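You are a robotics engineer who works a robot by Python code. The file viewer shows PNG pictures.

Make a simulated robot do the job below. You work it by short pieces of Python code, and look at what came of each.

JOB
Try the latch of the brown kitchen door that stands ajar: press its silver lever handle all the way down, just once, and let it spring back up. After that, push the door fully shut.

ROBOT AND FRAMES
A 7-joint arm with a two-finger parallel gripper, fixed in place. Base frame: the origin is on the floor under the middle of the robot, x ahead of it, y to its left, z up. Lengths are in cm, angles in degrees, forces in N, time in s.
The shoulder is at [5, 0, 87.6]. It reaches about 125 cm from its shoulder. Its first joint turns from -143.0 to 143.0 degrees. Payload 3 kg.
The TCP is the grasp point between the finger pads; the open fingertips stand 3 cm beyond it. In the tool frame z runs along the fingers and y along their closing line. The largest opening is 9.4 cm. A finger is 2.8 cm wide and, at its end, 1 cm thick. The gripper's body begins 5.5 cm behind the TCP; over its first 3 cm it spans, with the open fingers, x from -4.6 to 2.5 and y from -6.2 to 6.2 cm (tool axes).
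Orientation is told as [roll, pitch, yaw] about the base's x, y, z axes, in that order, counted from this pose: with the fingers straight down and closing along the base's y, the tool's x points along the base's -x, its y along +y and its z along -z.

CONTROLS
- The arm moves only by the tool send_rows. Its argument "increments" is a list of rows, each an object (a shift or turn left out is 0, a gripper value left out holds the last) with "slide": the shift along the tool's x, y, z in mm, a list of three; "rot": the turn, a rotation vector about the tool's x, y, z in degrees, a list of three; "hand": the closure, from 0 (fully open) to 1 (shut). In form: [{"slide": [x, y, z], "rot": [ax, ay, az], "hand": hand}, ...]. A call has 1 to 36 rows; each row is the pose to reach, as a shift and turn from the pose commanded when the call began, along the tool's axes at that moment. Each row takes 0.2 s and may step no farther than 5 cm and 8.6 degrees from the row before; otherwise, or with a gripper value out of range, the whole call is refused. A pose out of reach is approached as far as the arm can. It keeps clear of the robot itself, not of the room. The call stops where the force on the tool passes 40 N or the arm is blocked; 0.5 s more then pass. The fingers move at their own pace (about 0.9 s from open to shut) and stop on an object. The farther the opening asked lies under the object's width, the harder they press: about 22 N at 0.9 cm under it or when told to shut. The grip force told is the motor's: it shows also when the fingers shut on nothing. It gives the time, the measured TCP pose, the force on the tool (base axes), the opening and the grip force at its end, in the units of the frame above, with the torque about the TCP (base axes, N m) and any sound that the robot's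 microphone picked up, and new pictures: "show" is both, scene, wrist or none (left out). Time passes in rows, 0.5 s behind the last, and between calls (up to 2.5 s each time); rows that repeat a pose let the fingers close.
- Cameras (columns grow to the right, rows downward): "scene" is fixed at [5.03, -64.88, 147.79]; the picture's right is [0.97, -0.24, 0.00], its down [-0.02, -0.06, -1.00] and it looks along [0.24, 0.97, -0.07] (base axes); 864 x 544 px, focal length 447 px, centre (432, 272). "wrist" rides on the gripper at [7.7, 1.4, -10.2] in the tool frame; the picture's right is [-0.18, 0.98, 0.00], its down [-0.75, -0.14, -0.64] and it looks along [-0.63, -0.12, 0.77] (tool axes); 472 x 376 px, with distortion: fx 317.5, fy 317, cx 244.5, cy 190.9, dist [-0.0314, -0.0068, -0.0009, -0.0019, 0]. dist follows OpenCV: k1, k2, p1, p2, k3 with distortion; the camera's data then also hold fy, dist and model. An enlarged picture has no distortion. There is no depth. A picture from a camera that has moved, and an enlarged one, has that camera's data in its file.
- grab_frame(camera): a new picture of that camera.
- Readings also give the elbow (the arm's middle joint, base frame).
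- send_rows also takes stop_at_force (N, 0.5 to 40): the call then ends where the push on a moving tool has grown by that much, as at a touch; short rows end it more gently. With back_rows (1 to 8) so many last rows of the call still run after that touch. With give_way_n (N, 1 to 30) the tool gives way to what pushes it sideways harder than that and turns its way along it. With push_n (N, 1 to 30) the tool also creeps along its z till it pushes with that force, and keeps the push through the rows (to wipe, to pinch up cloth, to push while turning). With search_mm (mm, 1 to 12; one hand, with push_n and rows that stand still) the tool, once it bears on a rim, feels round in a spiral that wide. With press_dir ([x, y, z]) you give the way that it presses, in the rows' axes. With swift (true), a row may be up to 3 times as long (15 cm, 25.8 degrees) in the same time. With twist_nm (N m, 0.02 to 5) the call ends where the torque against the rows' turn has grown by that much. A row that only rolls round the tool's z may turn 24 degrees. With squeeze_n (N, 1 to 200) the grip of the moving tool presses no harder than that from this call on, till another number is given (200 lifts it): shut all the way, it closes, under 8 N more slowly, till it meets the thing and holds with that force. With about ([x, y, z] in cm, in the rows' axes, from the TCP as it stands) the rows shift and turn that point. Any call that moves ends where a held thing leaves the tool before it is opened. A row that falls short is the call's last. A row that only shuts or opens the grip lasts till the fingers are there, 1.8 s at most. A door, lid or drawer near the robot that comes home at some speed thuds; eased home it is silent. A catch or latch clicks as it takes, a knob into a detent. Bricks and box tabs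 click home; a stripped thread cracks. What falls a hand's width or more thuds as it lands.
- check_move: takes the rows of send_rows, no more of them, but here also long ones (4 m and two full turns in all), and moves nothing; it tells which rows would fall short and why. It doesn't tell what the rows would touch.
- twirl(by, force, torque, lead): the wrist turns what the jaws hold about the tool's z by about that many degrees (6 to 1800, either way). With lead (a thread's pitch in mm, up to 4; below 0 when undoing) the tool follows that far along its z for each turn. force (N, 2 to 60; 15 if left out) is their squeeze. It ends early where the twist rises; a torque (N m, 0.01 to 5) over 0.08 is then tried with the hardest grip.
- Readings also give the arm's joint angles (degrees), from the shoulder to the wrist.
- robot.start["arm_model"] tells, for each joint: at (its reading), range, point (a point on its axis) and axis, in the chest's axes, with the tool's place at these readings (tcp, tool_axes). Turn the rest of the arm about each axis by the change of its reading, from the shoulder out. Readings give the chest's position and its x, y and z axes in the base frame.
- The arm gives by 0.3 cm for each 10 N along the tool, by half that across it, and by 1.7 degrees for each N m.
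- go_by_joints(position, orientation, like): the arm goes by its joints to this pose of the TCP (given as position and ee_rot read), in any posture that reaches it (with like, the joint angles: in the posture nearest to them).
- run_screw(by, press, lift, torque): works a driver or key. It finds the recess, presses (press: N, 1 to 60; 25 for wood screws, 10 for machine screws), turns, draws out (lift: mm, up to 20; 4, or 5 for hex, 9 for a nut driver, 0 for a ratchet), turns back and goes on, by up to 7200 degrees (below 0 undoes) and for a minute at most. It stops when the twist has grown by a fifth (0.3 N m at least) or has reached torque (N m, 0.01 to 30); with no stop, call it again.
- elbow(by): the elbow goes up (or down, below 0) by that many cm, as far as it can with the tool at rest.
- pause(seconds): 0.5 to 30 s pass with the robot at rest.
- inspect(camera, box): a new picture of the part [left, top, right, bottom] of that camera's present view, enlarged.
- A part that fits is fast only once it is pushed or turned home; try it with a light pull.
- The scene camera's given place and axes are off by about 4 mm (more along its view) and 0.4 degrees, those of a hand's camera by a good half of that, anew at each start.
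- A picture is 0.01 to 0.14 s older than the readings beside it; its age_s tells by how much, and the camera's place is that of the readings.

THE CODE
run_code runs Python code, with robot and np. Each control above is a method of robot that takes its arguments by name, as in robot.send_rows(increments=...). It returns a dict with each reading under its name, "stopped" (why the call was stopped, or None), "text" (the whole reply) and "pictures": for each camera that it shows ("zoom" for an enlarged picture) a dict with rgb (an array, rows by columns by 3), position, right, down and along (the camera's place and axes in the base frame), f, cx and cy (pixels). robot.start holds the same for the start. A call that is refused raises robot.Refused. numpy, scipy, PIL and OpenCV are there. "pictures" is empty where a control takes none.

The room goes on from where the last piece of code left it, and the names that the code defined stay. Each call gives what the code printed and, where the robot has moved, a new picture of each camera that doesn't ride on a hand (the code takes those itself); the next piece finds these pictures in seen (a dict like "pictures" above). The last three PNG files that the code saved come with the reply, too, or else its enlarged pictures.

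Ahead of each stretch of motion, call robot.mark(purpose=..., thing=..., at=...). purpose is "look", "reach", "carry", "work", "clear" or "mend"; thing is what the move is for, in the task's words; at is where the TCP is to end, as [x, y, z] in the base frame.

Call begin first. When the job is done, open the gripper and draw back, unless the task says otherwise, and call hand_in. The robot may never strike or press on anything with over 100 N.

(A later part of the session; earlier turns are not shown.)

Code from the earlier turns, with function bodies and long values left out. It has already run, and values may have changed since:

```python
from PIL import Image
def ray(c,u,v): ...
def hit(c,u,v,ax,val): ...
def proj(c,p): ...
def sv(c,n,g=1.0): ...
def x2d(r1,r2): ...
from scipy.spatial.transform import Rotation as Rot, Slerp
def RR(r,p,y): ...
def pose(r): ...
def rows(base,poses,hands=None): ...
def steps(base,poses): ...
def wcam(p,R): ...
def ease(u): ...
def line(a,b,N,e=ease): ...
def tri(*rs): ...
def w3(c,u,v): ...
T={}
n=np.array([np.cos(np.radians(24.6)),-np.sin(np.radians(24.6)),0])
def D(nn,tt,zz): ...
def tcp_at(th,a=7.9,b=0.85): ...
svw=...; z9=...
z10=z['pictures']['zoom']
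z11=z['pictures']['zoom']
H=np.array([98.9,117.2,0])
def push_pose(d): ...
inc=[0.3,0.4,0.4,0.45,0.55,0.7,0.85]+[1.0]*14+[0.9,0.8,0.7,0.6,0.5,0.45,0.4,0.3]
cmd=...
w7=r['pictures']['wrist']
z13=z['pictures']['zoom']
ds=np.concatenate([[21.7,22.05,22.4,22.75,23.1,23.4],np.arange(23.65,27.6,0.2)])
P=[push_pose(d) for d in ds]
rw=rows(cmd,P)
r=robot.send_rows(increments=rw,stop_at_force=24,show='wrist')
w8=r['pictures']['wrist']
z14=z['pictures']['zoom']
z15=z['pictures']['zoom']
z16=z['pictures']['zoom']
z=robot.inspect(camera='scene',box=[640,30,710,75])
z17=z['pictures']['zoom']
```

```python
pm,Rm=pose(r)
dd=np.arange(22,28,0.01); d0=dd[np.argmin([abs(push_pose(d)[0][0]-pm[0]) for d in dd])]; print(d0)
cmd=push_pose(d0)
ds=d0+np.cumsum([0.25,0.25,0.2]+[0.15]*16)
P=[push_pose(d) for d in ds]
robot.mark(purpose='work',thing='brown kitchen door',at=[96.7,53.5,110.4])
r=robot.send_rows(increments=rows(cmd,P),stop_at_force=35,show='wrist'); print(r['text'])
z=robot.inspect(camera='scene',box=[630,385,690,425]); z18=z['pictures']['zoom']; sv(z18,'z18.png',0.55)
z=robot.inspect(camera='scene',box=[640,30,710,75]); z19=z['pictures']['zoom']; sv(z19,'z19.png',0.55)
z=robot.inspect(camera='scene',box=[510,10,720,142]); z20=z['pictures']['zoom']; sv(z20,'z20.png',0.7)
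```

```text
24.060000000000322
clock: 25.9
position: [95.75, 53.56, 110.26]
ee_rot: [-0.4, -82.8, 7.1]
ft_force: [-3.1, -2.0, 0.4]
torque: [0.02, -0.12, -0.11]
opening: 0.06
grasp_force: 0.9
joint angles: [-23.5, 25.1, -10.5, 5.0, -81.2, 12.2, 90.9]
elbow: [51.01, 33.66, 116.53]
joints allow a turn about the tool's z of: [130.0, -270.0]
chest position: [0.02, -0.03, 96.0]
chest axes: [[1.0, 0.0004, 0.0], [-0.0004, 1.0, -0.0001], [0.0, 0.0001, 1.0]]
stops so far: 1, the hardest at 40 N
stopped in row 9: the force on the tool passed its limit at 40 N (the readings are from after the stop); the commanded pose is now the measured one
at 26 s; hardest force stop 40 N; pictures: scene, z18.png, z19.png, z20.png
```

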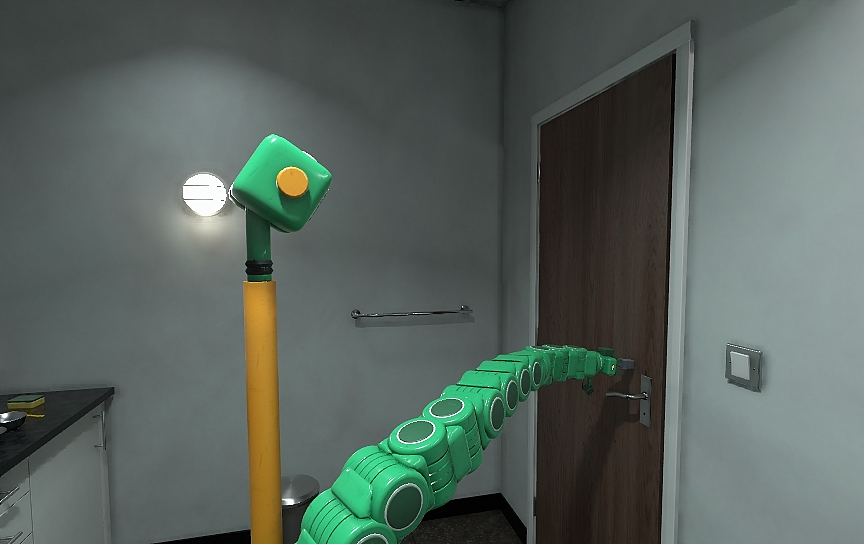

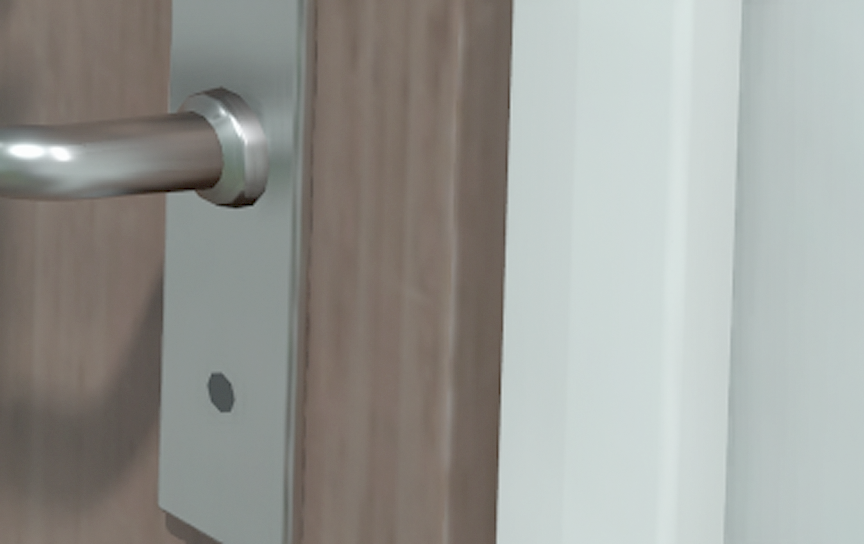

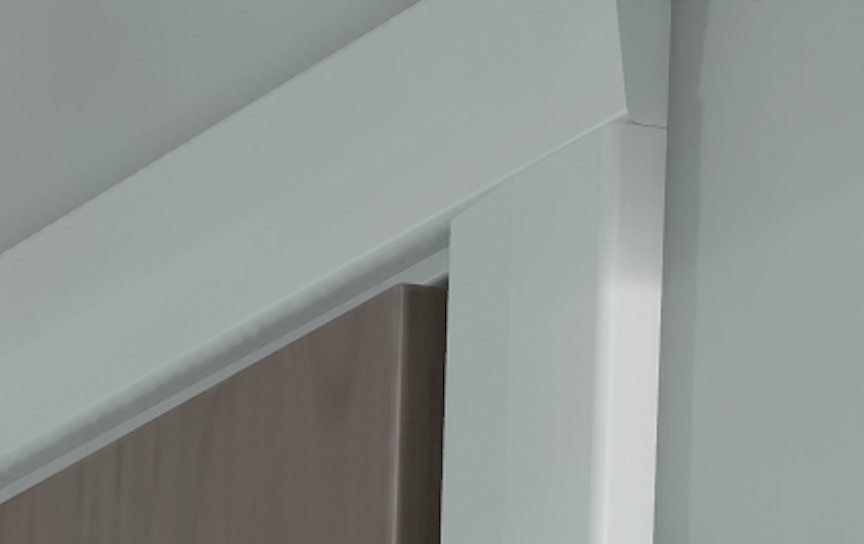

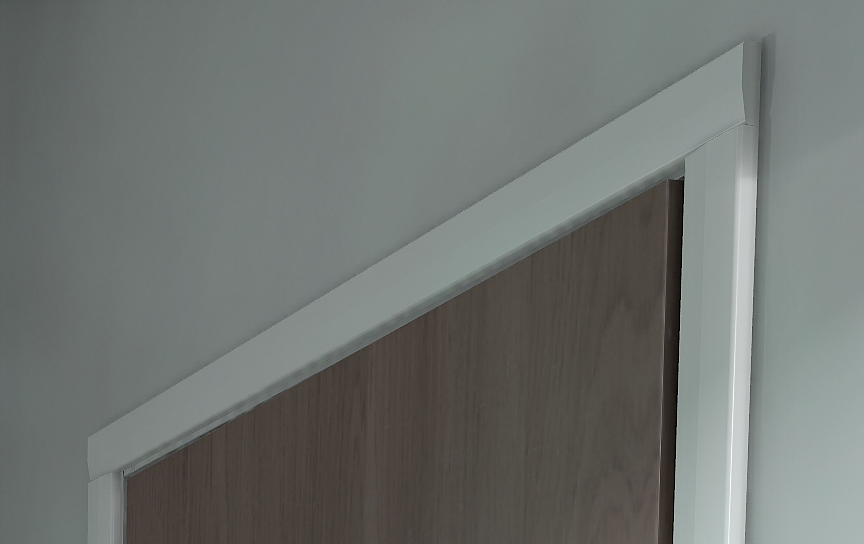

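```python
z=robot.inspect(camera='scene',box=[560,340,720,440]); z21=z['pictures']['zoom']; sv(z21,'z21.png',0.7)
w9=r['pictures']['wrist']; svw(w9,'w9.png')
def lever_pts(d,th):
    out=[]
    for k in ('rose','elbow','kink','tip'):
        p=T[k]; c=D(p@n,78.0,101.8)
        q=c+Rot.from_rotvec(-n*np.radians(th)).apply(p-c)
        out.append(H+Rot.from_euler('z',d,degrees=True).apply(q-H))
    return out
for d,thv in ((21.5,0),(24.1,0),(24.6,0),(24.6,10),(24.6,15),(24.6,20)):
    print(d,thv,[proj(z21,p).round() for p in lever_pts(d,thv)])
```

```text
21.5 0 [array([395., 311.]), array([306., 315.]), array([243., 274.]), array([202., 256.])]
24.1 0 [array([446., 307.]), array([360., 312.]), array([291., 272.]), array([244., 254.])]
24.6 0 [array([455., 306.]), array([370., 312.]), array([300., 272.]), array([252., 254.])]
24.6 10 [array([455., 306.]), array([370., 312.]), array([300., 290.]), array([253., 288.])]
24.6 15 [array([455., 305.]), array([370., 312.]), array([300., 300.]), array([256., 306.])]
24.6 20 [array([455., 305.]), array([370., 313.]), array([302., 310.]), array([259., 324.])]
at 26 s; pictures: z21.png, w9.png
```

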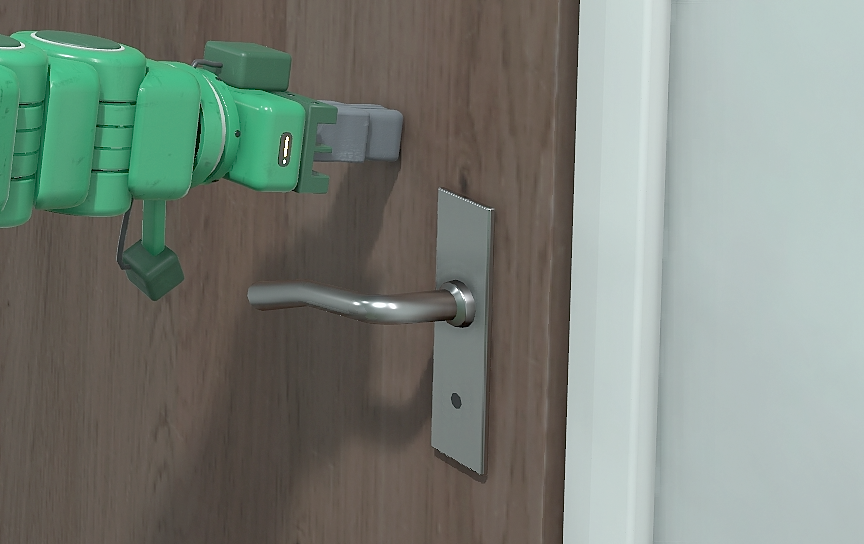

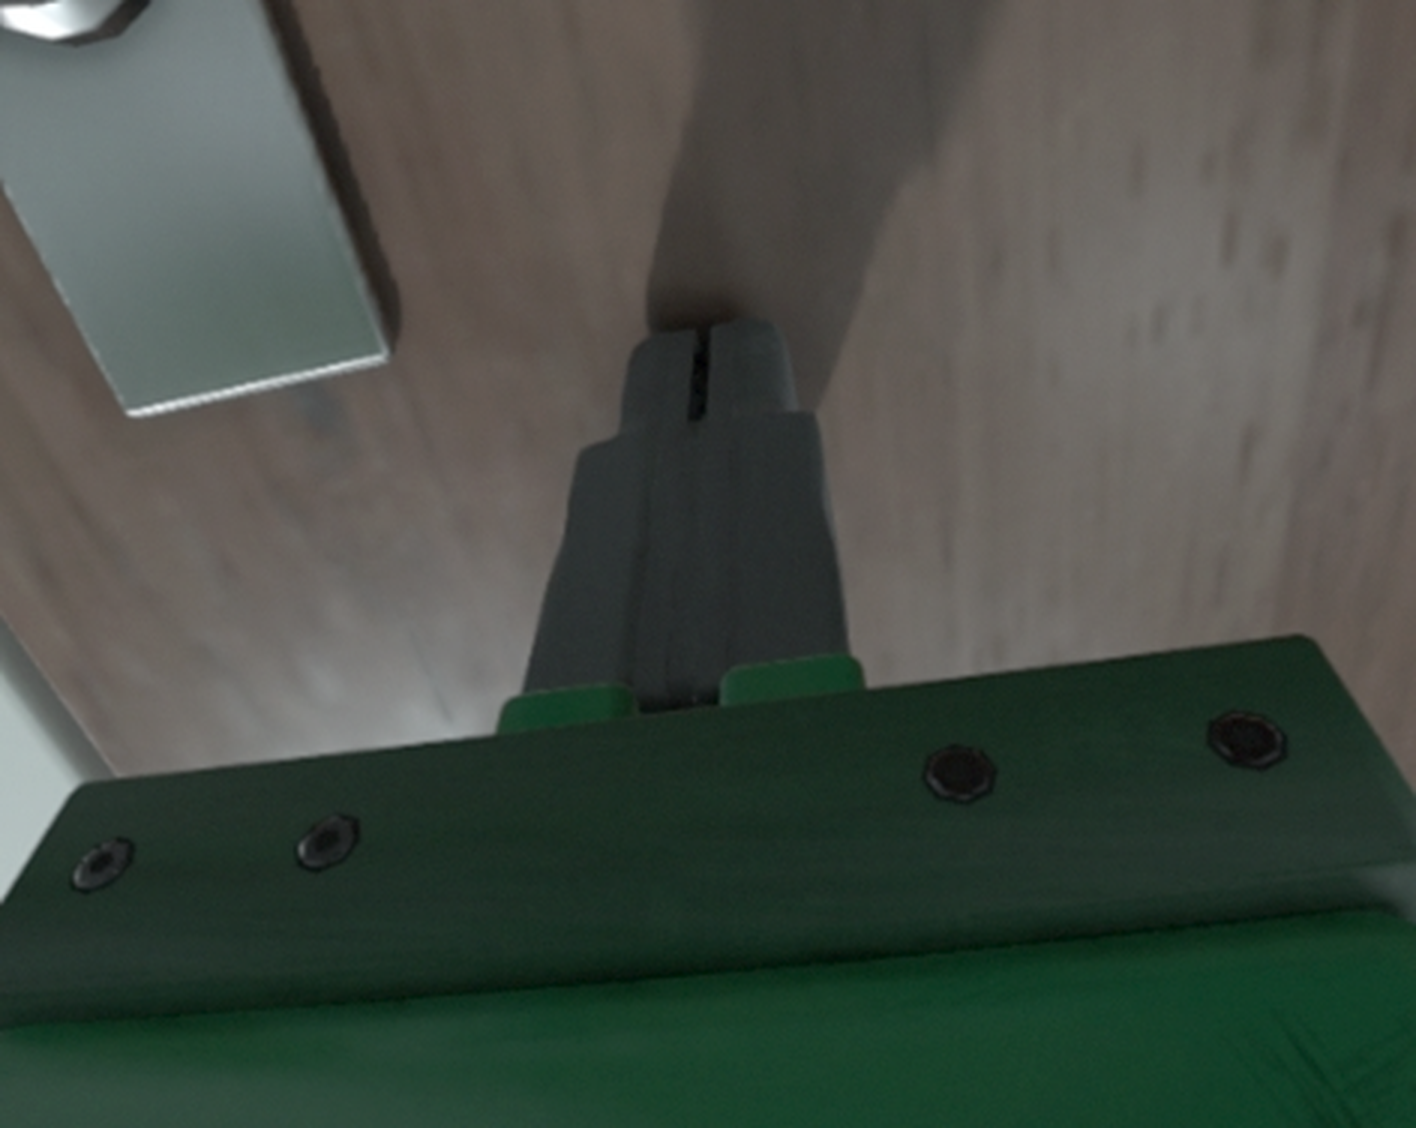

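```python
za=robot.inspect(camera='scene',box=[528,85,608,135])['pictures']['zoom']; sv(za,'za.png',0.55)
zb=robot.inspect(camera='scene',box=[600,42,680,92])['pictures']['zoom']; sv(zb,'zb.png',0.55)
for uv in [(0,632),(120,776),(0,668),(85,780),(130,415),(388,357)]:
    print(uv,hit(w9,(uv[0]+.5)/3-.5,(uv[1]+.5)/3-.5,0,98.9),hit(w9,(uv[0]+.5)/3-.5,(uv[1]+.5)/3-.5,0,98.5))
zc=robot.inspect(camera='wrist',box=[0,180,110,268])['pictures']['zoom']; svw(zc,'zc.png')
print(hit(z19,400,285,0,99.1),hit(z19,452,220,0,98.8),hit(z18,455,270,0,99.1),hit(z18,504,270,0,98.8))
print(H+Rot.from_euler('z',24.6,degrees=True).apply(D(41.0,71.7,110)-H))
```

```text
(0, 632) [ 98.9   40.63 111.03] [ 98.5   40.99 110.83]
(120, 776) [ 98.9   40.9  114.61] [ 98.5   41.25 114.31]
(0, 668) [ 98.9   40.19 111.73] [ 98.5   40.56 111.52]
(85, 780) [ 98.9   40.21 114.54] [ 98.5   40.58 114.25]
(130, 415) [ 98.9   44.78 107.83] [ 98.5   45.03 107.72]
(388, 357) [ 98.9   48.94 107.81] [ 98.5   49.07 107.7 ]
[ 99.1  41.3 199.3] [ 98.8   39.48 199.95] [ 99.1   40.79 101.46] [ 98.8   39.09 102.09]
[ 98.76  41.17 110.  ]
at 26 s; pictures: za.png, zb.png, zc.png
```

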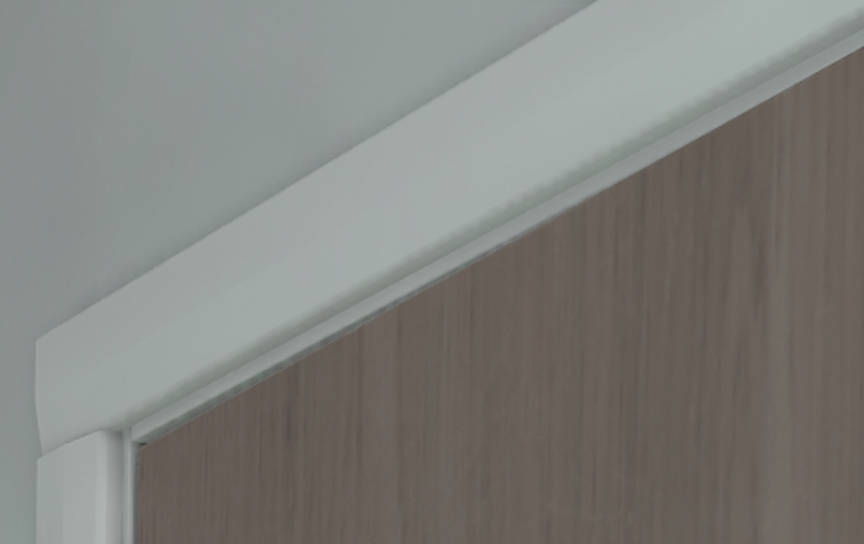

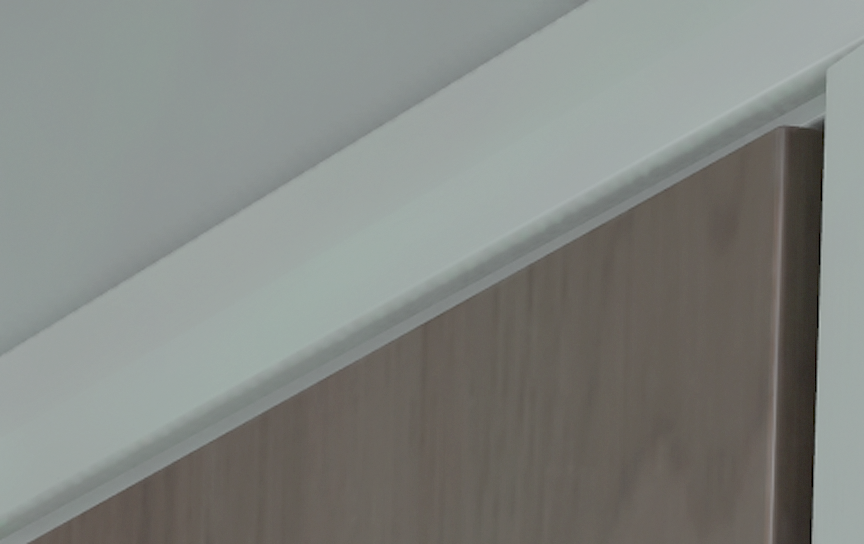

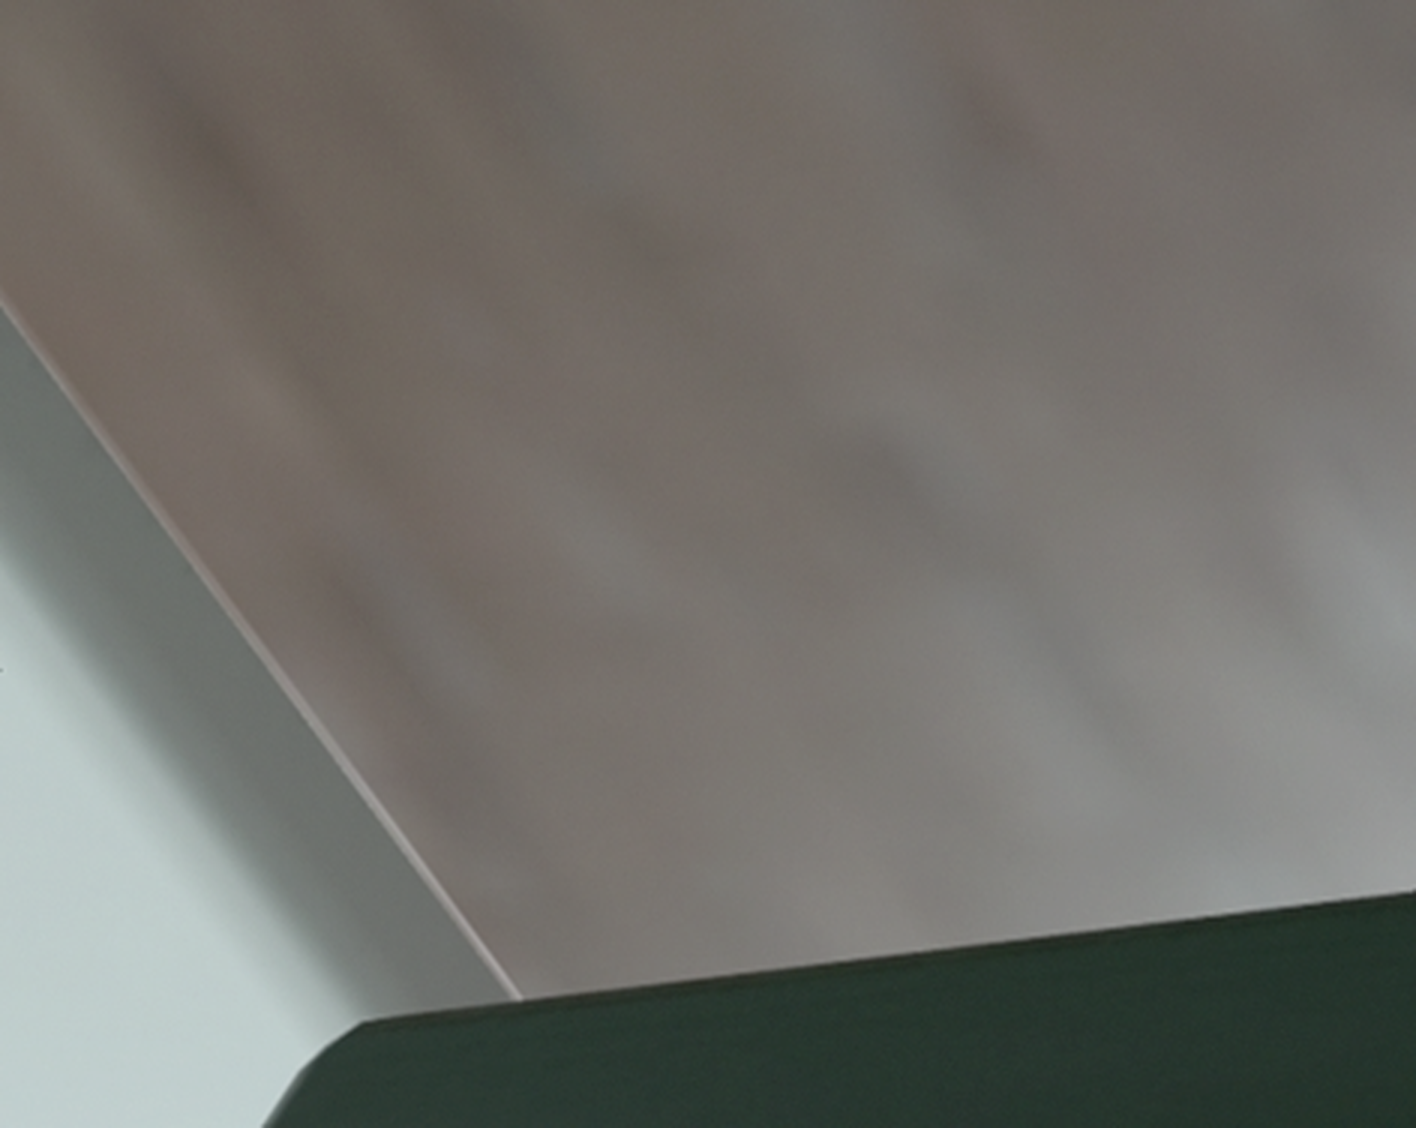

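```python
for nm,(a,b) in {'door top':((141,447),(779,127)),'strip top':((135,430),(825,92)),'strip low':((135,443),(823,116)),'casing top':((38,340),(590,0))}.items():
    A=hit(za,*a,2,199.3);B=hit(zb,*b,2,199.3); print(nm,A,B,np.degrees(np.arctan2(A[0]-B[0],A[1]-B[1])))
cmd=pose(r)
for R in (RR(0,-90,0),RR(0,-88,3),RR(0,-85,5)):
    print(robot.check_move(increments=rows(cmd,[([94.5,53,110.3],cmd[1]),([94.5,42.8,110.5],R),([99,42.8,110.5],R)]))['text'])
```

```text
door top [100.79 119.55 199.3 ] [ 99.04  41.31 199.3 ] 1.281863967734048
strip top [ 99.29 117.19 199.3 ] [ 98.58  39.3  199.3 ] 0.5220434152707956
strip low [100.25 119.04 199.3 ] [ 99.61  40.49 199.3 ] 0.464919210597062
casing top [ 89.57 106.29 199.3 ] [ 89.22  36.37 199.3 ] 0.2837157116516269
every row is in reach
every row is in reach
every row is in reach
at 26 s; pictures: scene
```

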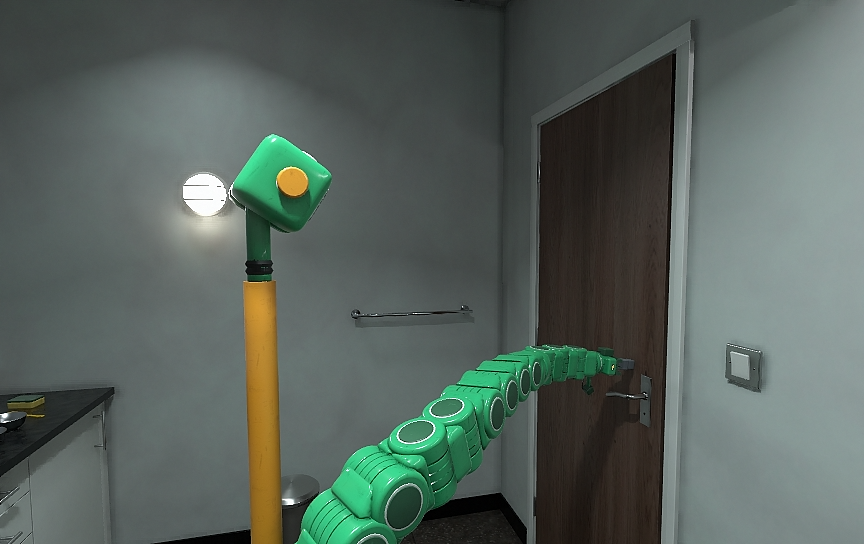

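```python
from scipy.interpolate import CubicSpline, PchipInterpolator
Rs=RR(0,-90,0)
sl=Slerp([0,1],Rot.from_matrix([cmd[1],Rs]))
y0=cmd[0][1]; ye=42.5
xs=[95.3,94.7,94.35,94.2,94.2,94.2,94.35,94.6,94.95,95.3,95.6,95.85,96.1,96.3,96.5,96.5,96.5]
us=[0,0.04,0.16,0.34,0.55,0.74,0.89,0.97,1]+[1]*8
P=[(np.array([x,y0+(ye-y0)*u,110.3]),sl(u).as_matrix()) for x,u in zip(xs,us)]
robot.mark(purpose='mend',thing='brown kitchen door',at=[96.9,ye,110.3])
r=robot.send_rows(increments=rows(cmd,P,[1]*len(P)),show='wrist'); print(r['text'])
cmd=P[-1] if not r['stopped'] else pose(r)
svw(r['pictures']['wrist'],'w10.png')
z=robot.inspect(camera='scene',box=[560,340,720,440]); z22=z['pictures']['zoom']; sv(z22,'z22.png',0.7)
```

```text
clock: 29.6
position: [95.61, 42.3, 110.41]
ee_rot: [-86.0, -89.6, 85.8]
ft_force: [-20.5, -2.5, -0.1]
mean force: [-20.9, -3.34, 0.71]
torque: [0.03, -0.07, -0.3]
opening: 0.07
grasp_force: 1.4
joint angles: [-0.9, 22.4, -23.8, 8.3, -90.5, 14.7, 113.9]
elbow: [50.17, 27.3, 117.22]
joints allow a turn about the tool's z of: [110.0, -300.0]
chest position: [0.01, -0.04, 96.0]
chest axes: [[1.0, 0.0004, 0.0002], [-0.0004, 1.0, 0.0], [-0.0002, 0.0, 1.0]]
heard: thud
stops so far: 1, the hardest at 40 N
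at 30 s; pictures: scene, w10.png, z22.png
```

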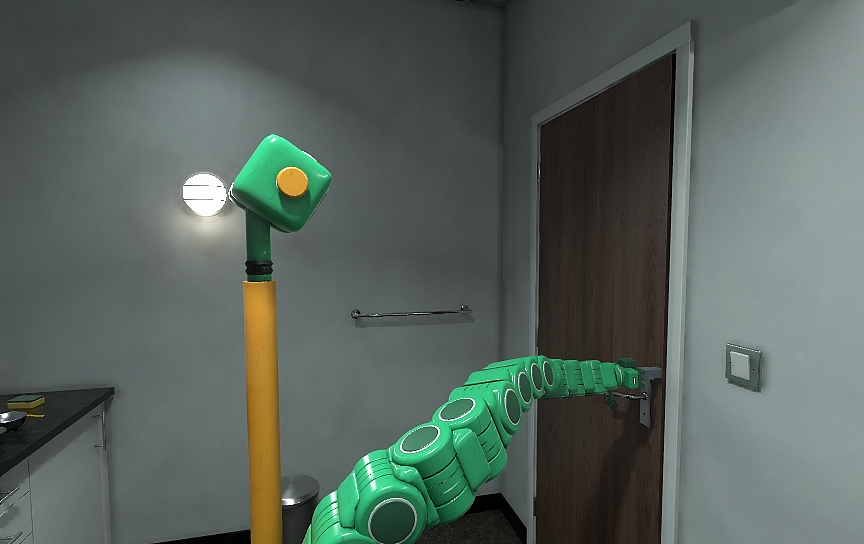

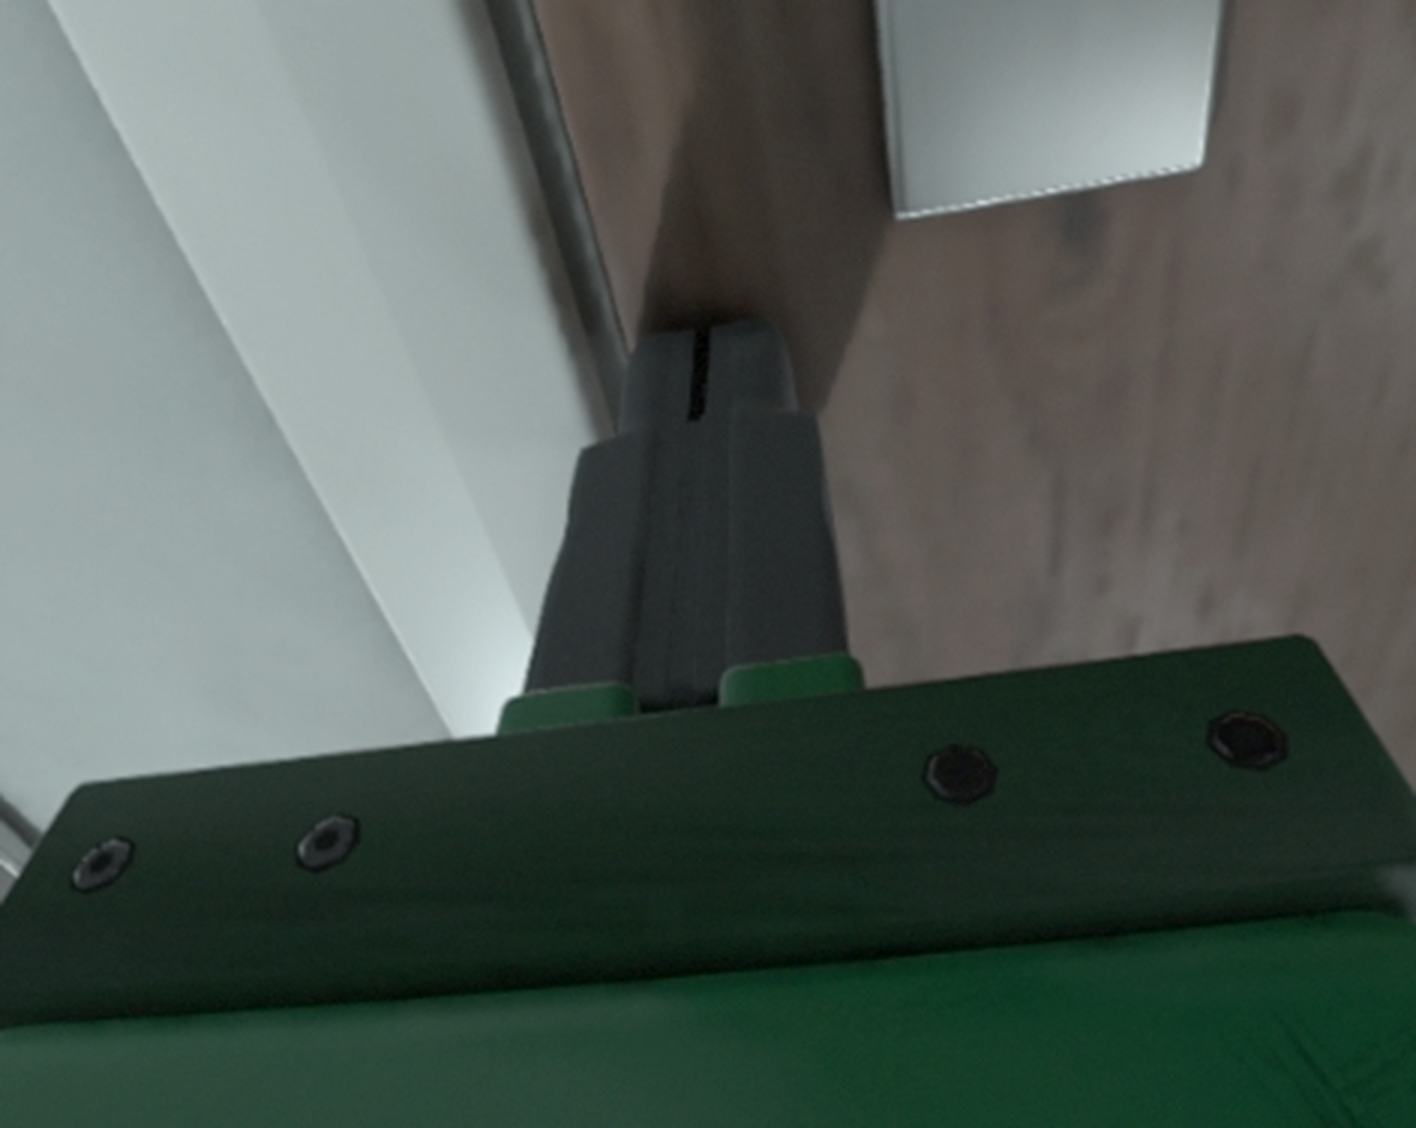

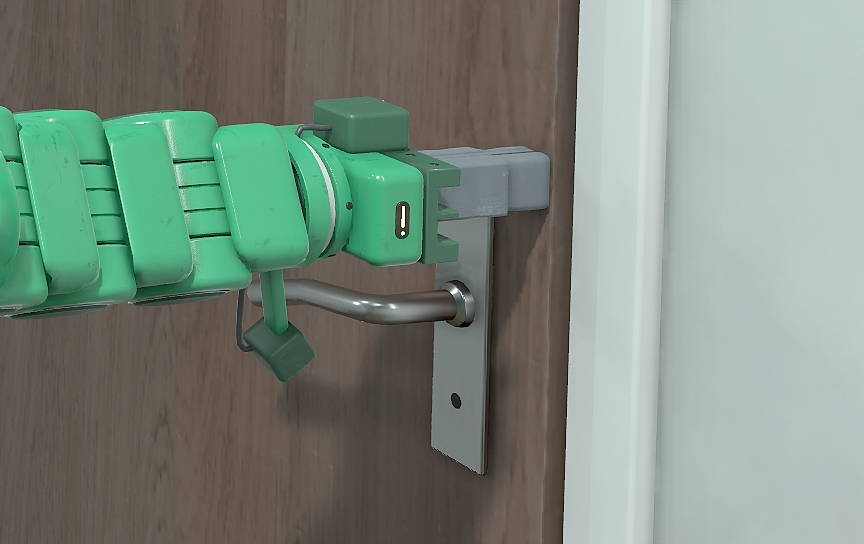

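```python
xs=np.arange(96.62,98.55,0.12)
P=[(np.array([x,ye-0.05*(x-96.5),110.3]),Rs) for x in xs]
robot.mark(purpose='work',thing='brown kitchen door',at=[96.8,ye,110.3])
r=robot.send_rows(increments=rows(cmd,P),stop_at_force=16,show='wrist'); print(r['text'])
w11=r['pictures']['wrist']; svw(w11,'w11.png')
z=robot.inspect(camera='scene',box=[560,340,720,440]); z23=z['pictures']['zoom']; sv(z23,'z23.png',0.7)
zb2=robot.inspect(camera='scene',box=[600,42,680,92])['pictures']['zoom']; sv(zb2,'zb2.png',0.55)
```

```text
clock: 31.6
position: [95.85, 42.19, 110.65]
ee_rot: [-94.3, -89.7, 93.4]
ft_force: [-8.3, -2.1, 2.2]
torque: [-0.02, 0.01, -0.16]
opening: 0.08
grasp_force: 2.2
joint angles: [-1.2, 22.6, -23.6, 8.0, -90.1, 14.9, 112.6]
elbow: [50.32, 27.3, 117.21]
joints allow a turn about the tool's z of: [110.0, -300.0]
chest position: [0.02, -0.04, 96.0]
chest axes: [[1.0, 0.0004, 0.0], [-0.0004, 1.0, 0.0], [0.0, 0.0, 1.0]]
stops so far: 1, the hardest at 40 N
stopped in row 8: the force on the tool changed by as much as was asked; the commanded pose now lies on the row's line, as far along as the tool got
at 32 s; pictures: scene, w11.png, z23.png, zb2.png
```

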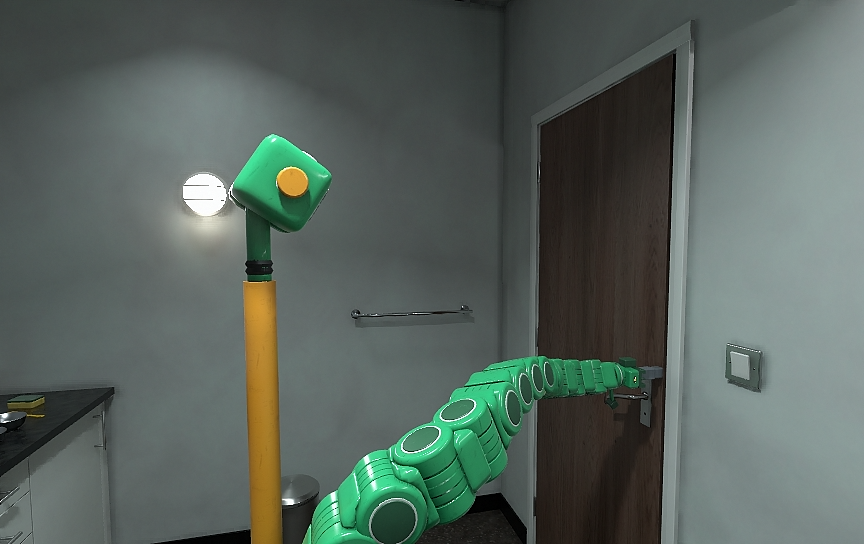

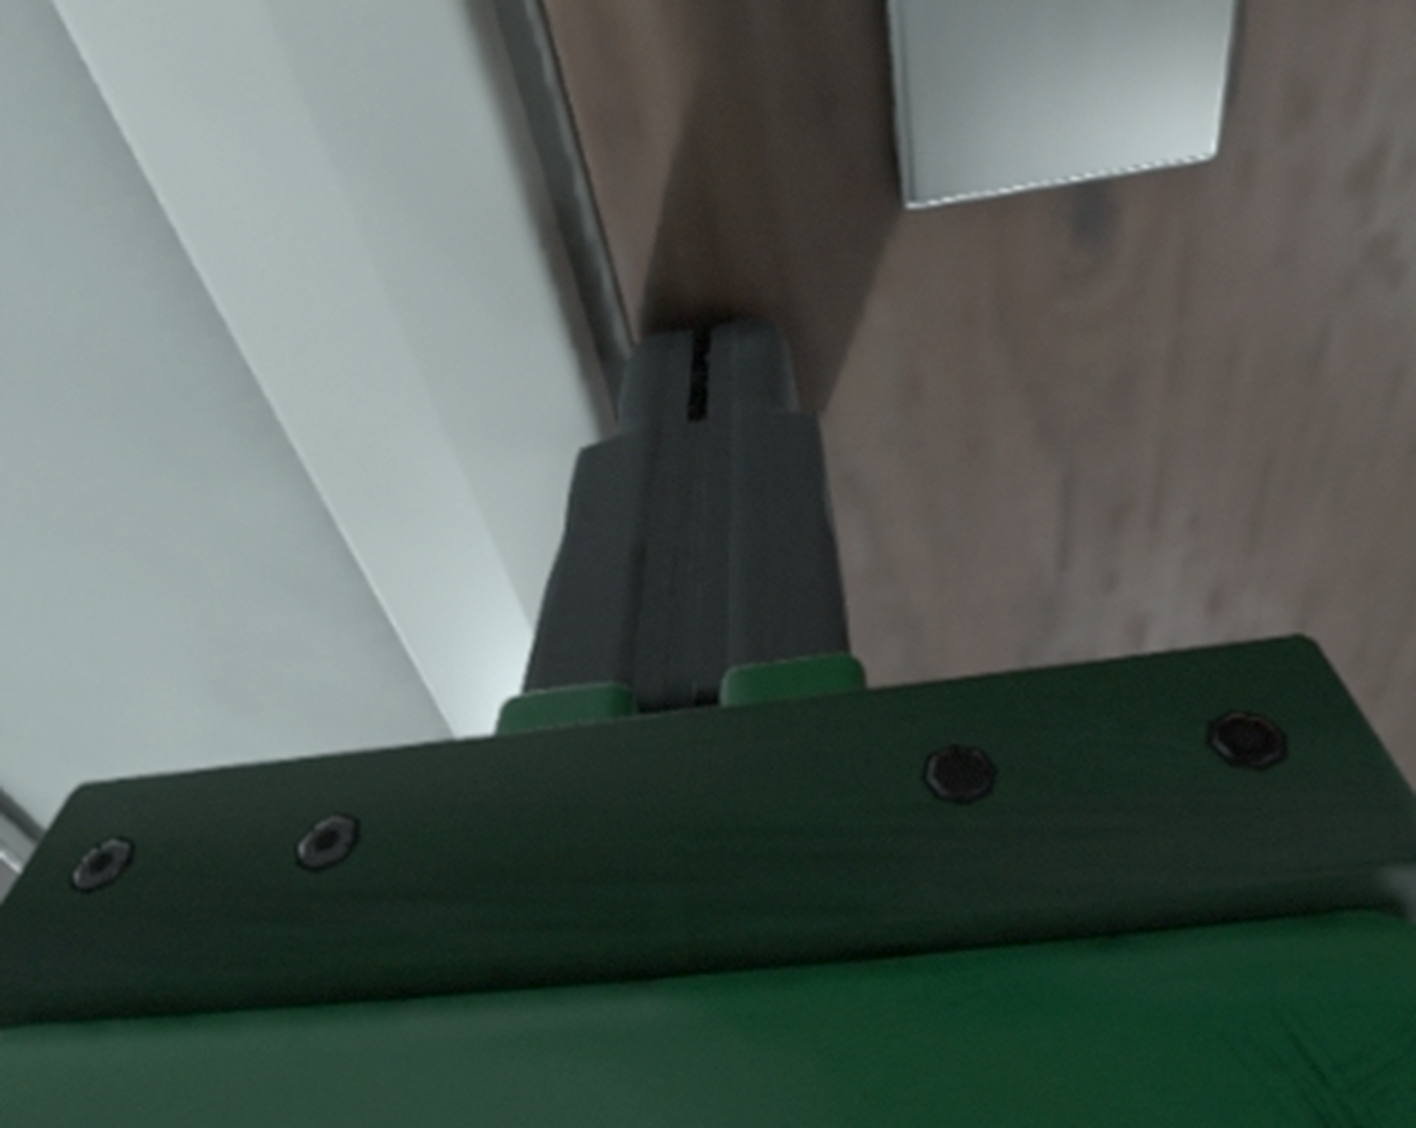

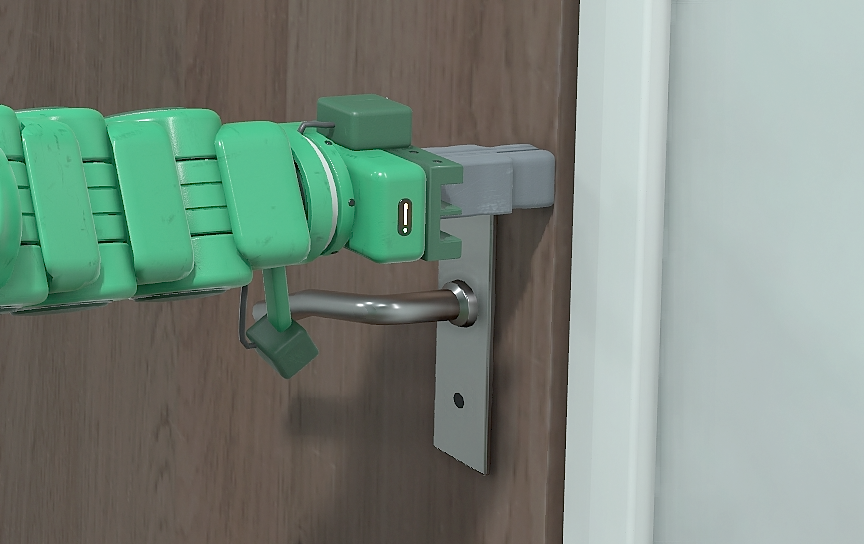

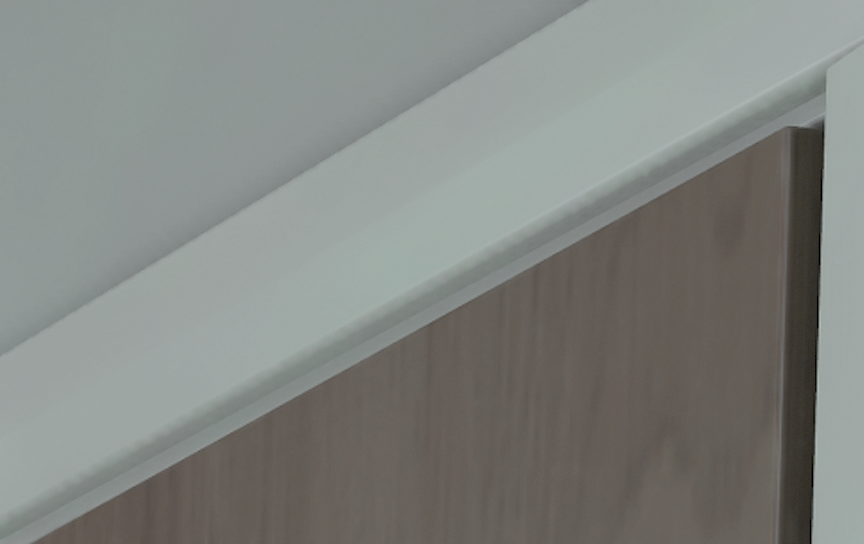

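```python
def h3(c,u,v,X): return hit(c,(u+.5)/3-.5,(v+.5)/3-.5,0,X)
print('door edge',h3(w11,543,0,98.9),h3(w11,630,335,98.9))
print('jamb',h3(w11,497,0,99.7),h3(w11,600,335,99.7))
print('casing',h3(w11,465,0,98.7),h3(w11,578,335,98.7))
print('fingertip',h3(w11,635,342,98.85),h3(w11,778,325,98.85))
a=np.hstack([c['rgb'][240:440,230:600] for c in (z21,z22,z23)])
Image.fromarray((255*(a/255.)**0.6).astype(np.uint8)).resize((1665,300),Image.LANCZOS).save('cmp.png')
a=np.hstack([c['rgb'][300:420,500:590] for c in (z9,z10,z11)])
Image.fromarray((255*(a/255.)**0.6).astype(np.uint8)).resize((1350,600),Image.LANCZOS).save('cmp2.png')
zc=robot.inspect(camera='wrist',box=[130,0,290,128])['pictures']['zoom']; svw(zc,'zc.png')
```

```text
door edge [ 98.9   40.94 104.55] [ 98.9   40.88 109.07]
jamb [ 99.7   40.18 104.53] [ 99.7   40.23 109.35]
casing [ 98.7   40.05 104.35] [ 98.7   40.16 108.84]
fingertip [ 98.85  40.94 109.17] [ 98.85  43.12 109.27]
at 32 s; pictures: cmp.png, cmp2.png, zc.png
```

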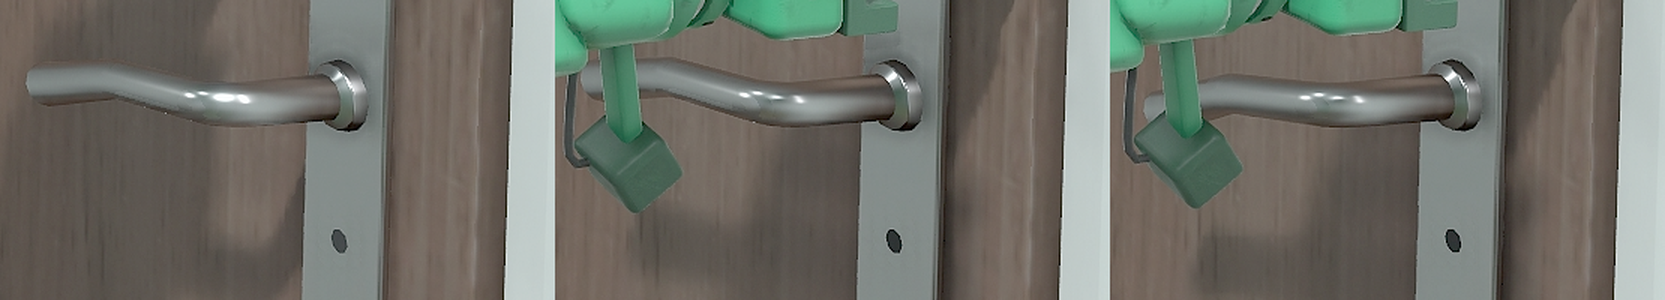

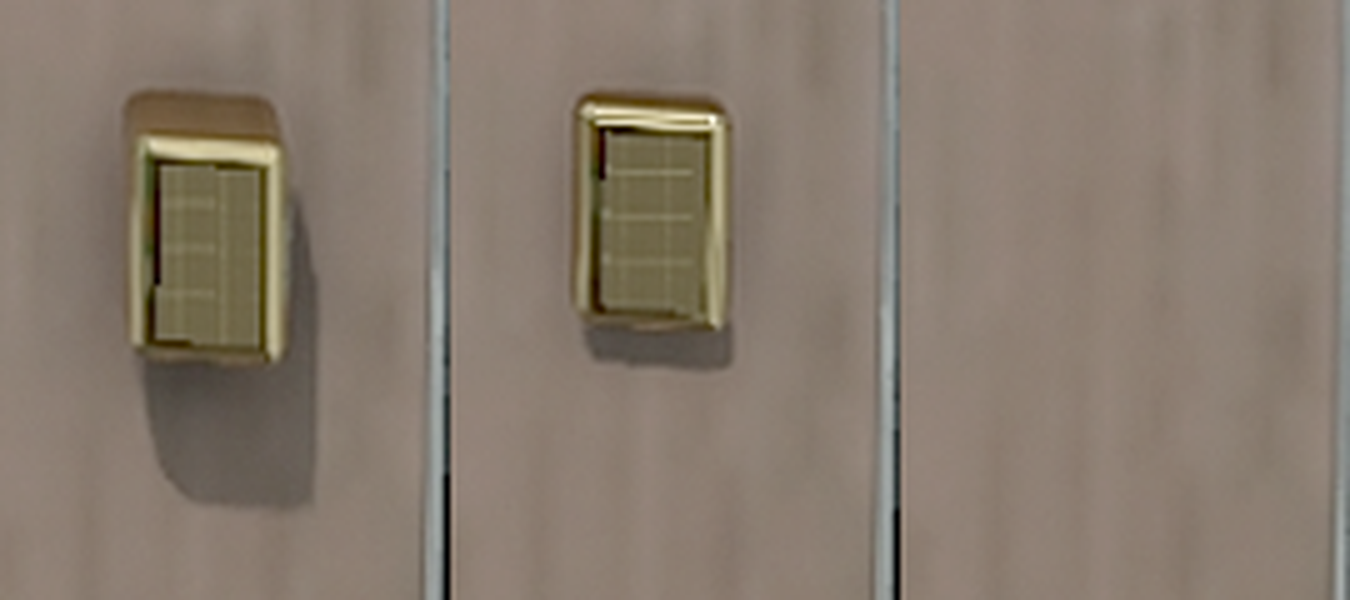

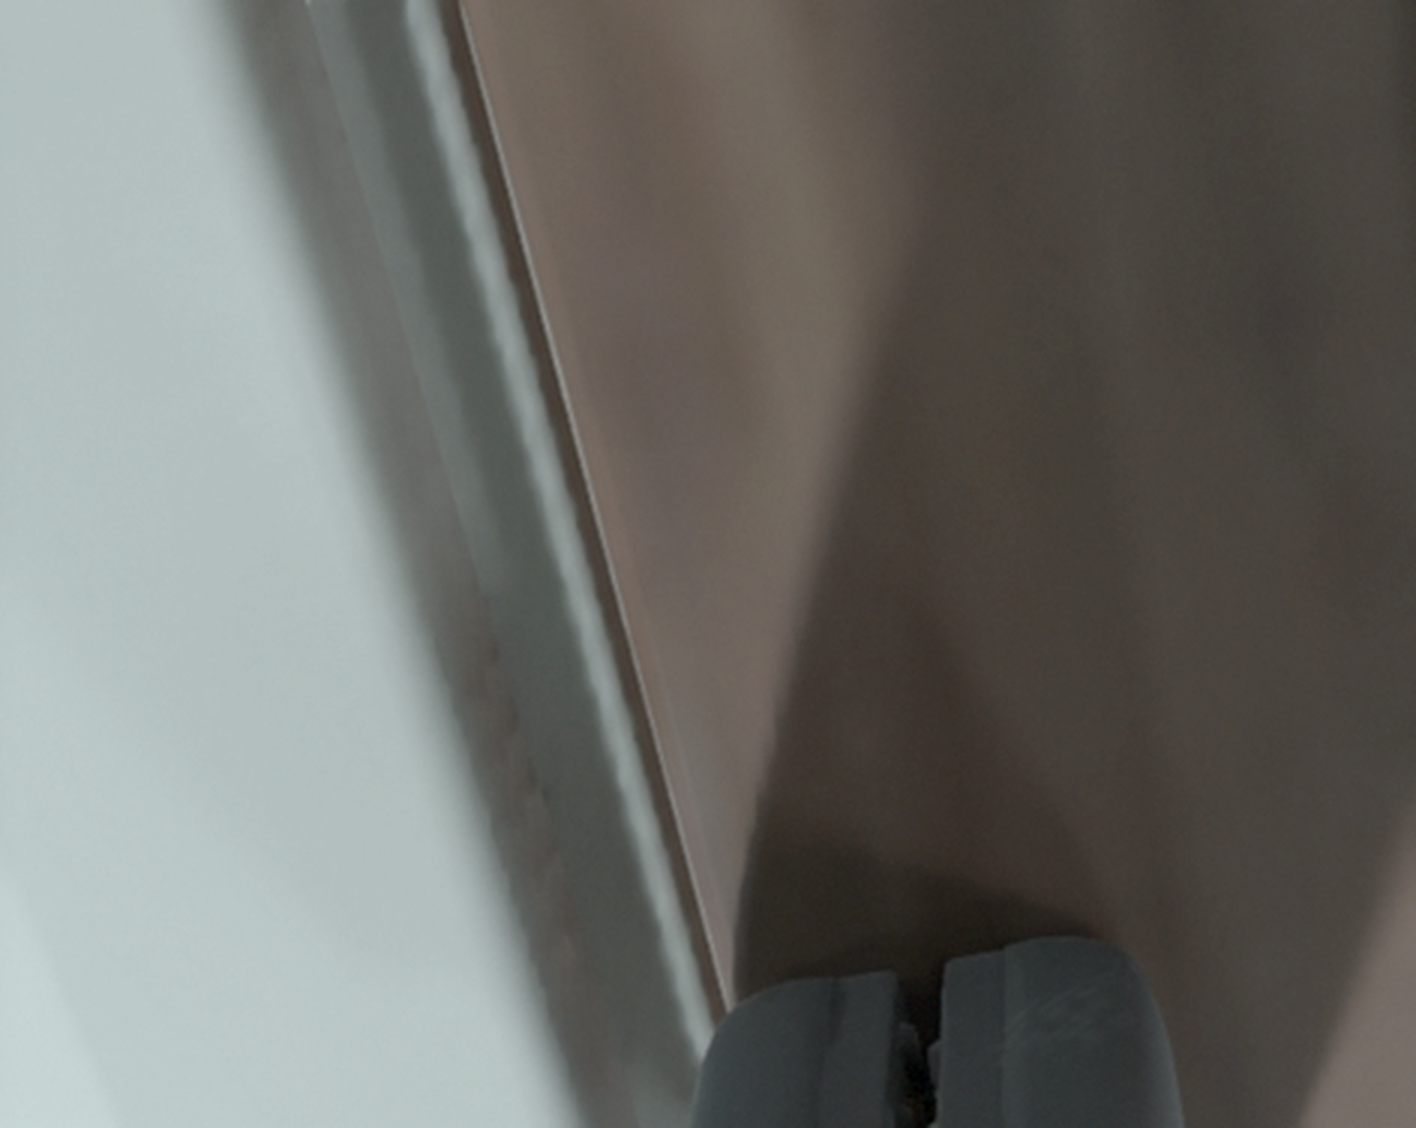

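```python
def adv(dx,N,dy=0,dz=0,hold=2):
    v=Rs.T@np.array([dx,dy,dz])*10
    rw=[{'slide':[float(q) for q in v*(i+1)/N]} for i in range(N)]
    return robot.send_rows(increments=rw+[rw[-1]]*hold)
def rep(r): print(r['clock'],r['position'],r['ft_force'],r.get('mean force'),r.get('heard'),r['stopped'])
r=adv(0.85,4); rep(r)
for i in range(5):
    if r['stopped'] or 'heard' in r['text'] or r['position'][0]>96.55: break
    F=np.array(r['ft_force']); f=max(np.linalg.norm(F),np.linalg.norm(r.get('mean force',F)))
    dx=float(np.clip((38.6-f)*0.03,0,0.5))
    r=adv(dx,max(1,int(np.ceil(dx/0.15))),hold=1); rep(r)
print(r['text'])
z=robot.inspect(camera='scene',box=[560,340,720,440]); z24=z['pictures']['zoom']; sv(z24,'z24.png',0.7)
zb3=robot.inspect(camera='scene',box=[600,42,680,92])['pictures']['zoom']; sv(zb3,'zb3.png',0.55)
```

```text
32.9 [96.02, 42.12, 110.7] [-28.9, -9.5, 2.9] [-29.2, -9.7, 3.64] None None
33.6 [96.03, 42.13, 110.7] [-35.2, -9.8, -0.1] None None None
34.5 [95.89, 42.13, 110.75] [-9.4, -4.7, 1.0] None None stopped in row 2: the force on the tool passed its limit at 41 N (the readings are from after the stop); the commanded pose is now the measured one
clock: 34.5
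position: [95.89, 42.13, 110.75]
ee_rot: [-98.0, -89.7, 96.8]
ft_force: [-9.4, -4.7, 1.0]
torque: [-0.05, 0.04, -0.05]
opening: 0.02
grasp_force: 0.2
joint angles: [-1.2, 22.7, -23.5, 7.8, -89.7, 15.0, 111.8]
elbow: [50.41, 27.52, 117.18]
joints allow a turn about the tool's z of: [110.0, -300.0]
chest position: [0.02, -0.04, 96.0]
chest axes: [[1.0, 0.0004, 0.0], [-0.0004, 1.0, 0.0], [0.0, 0.0, 1.0]]
stops so far: 2, the hardest at 41 N
stopped in row 2: the force on the tool passed its limit at 41 N (the readings are from after the stop); the commanded pose is now the measured one
at 34 s; hardest force stop 41 N; pictures: scene, z24.png, zb3.png
```

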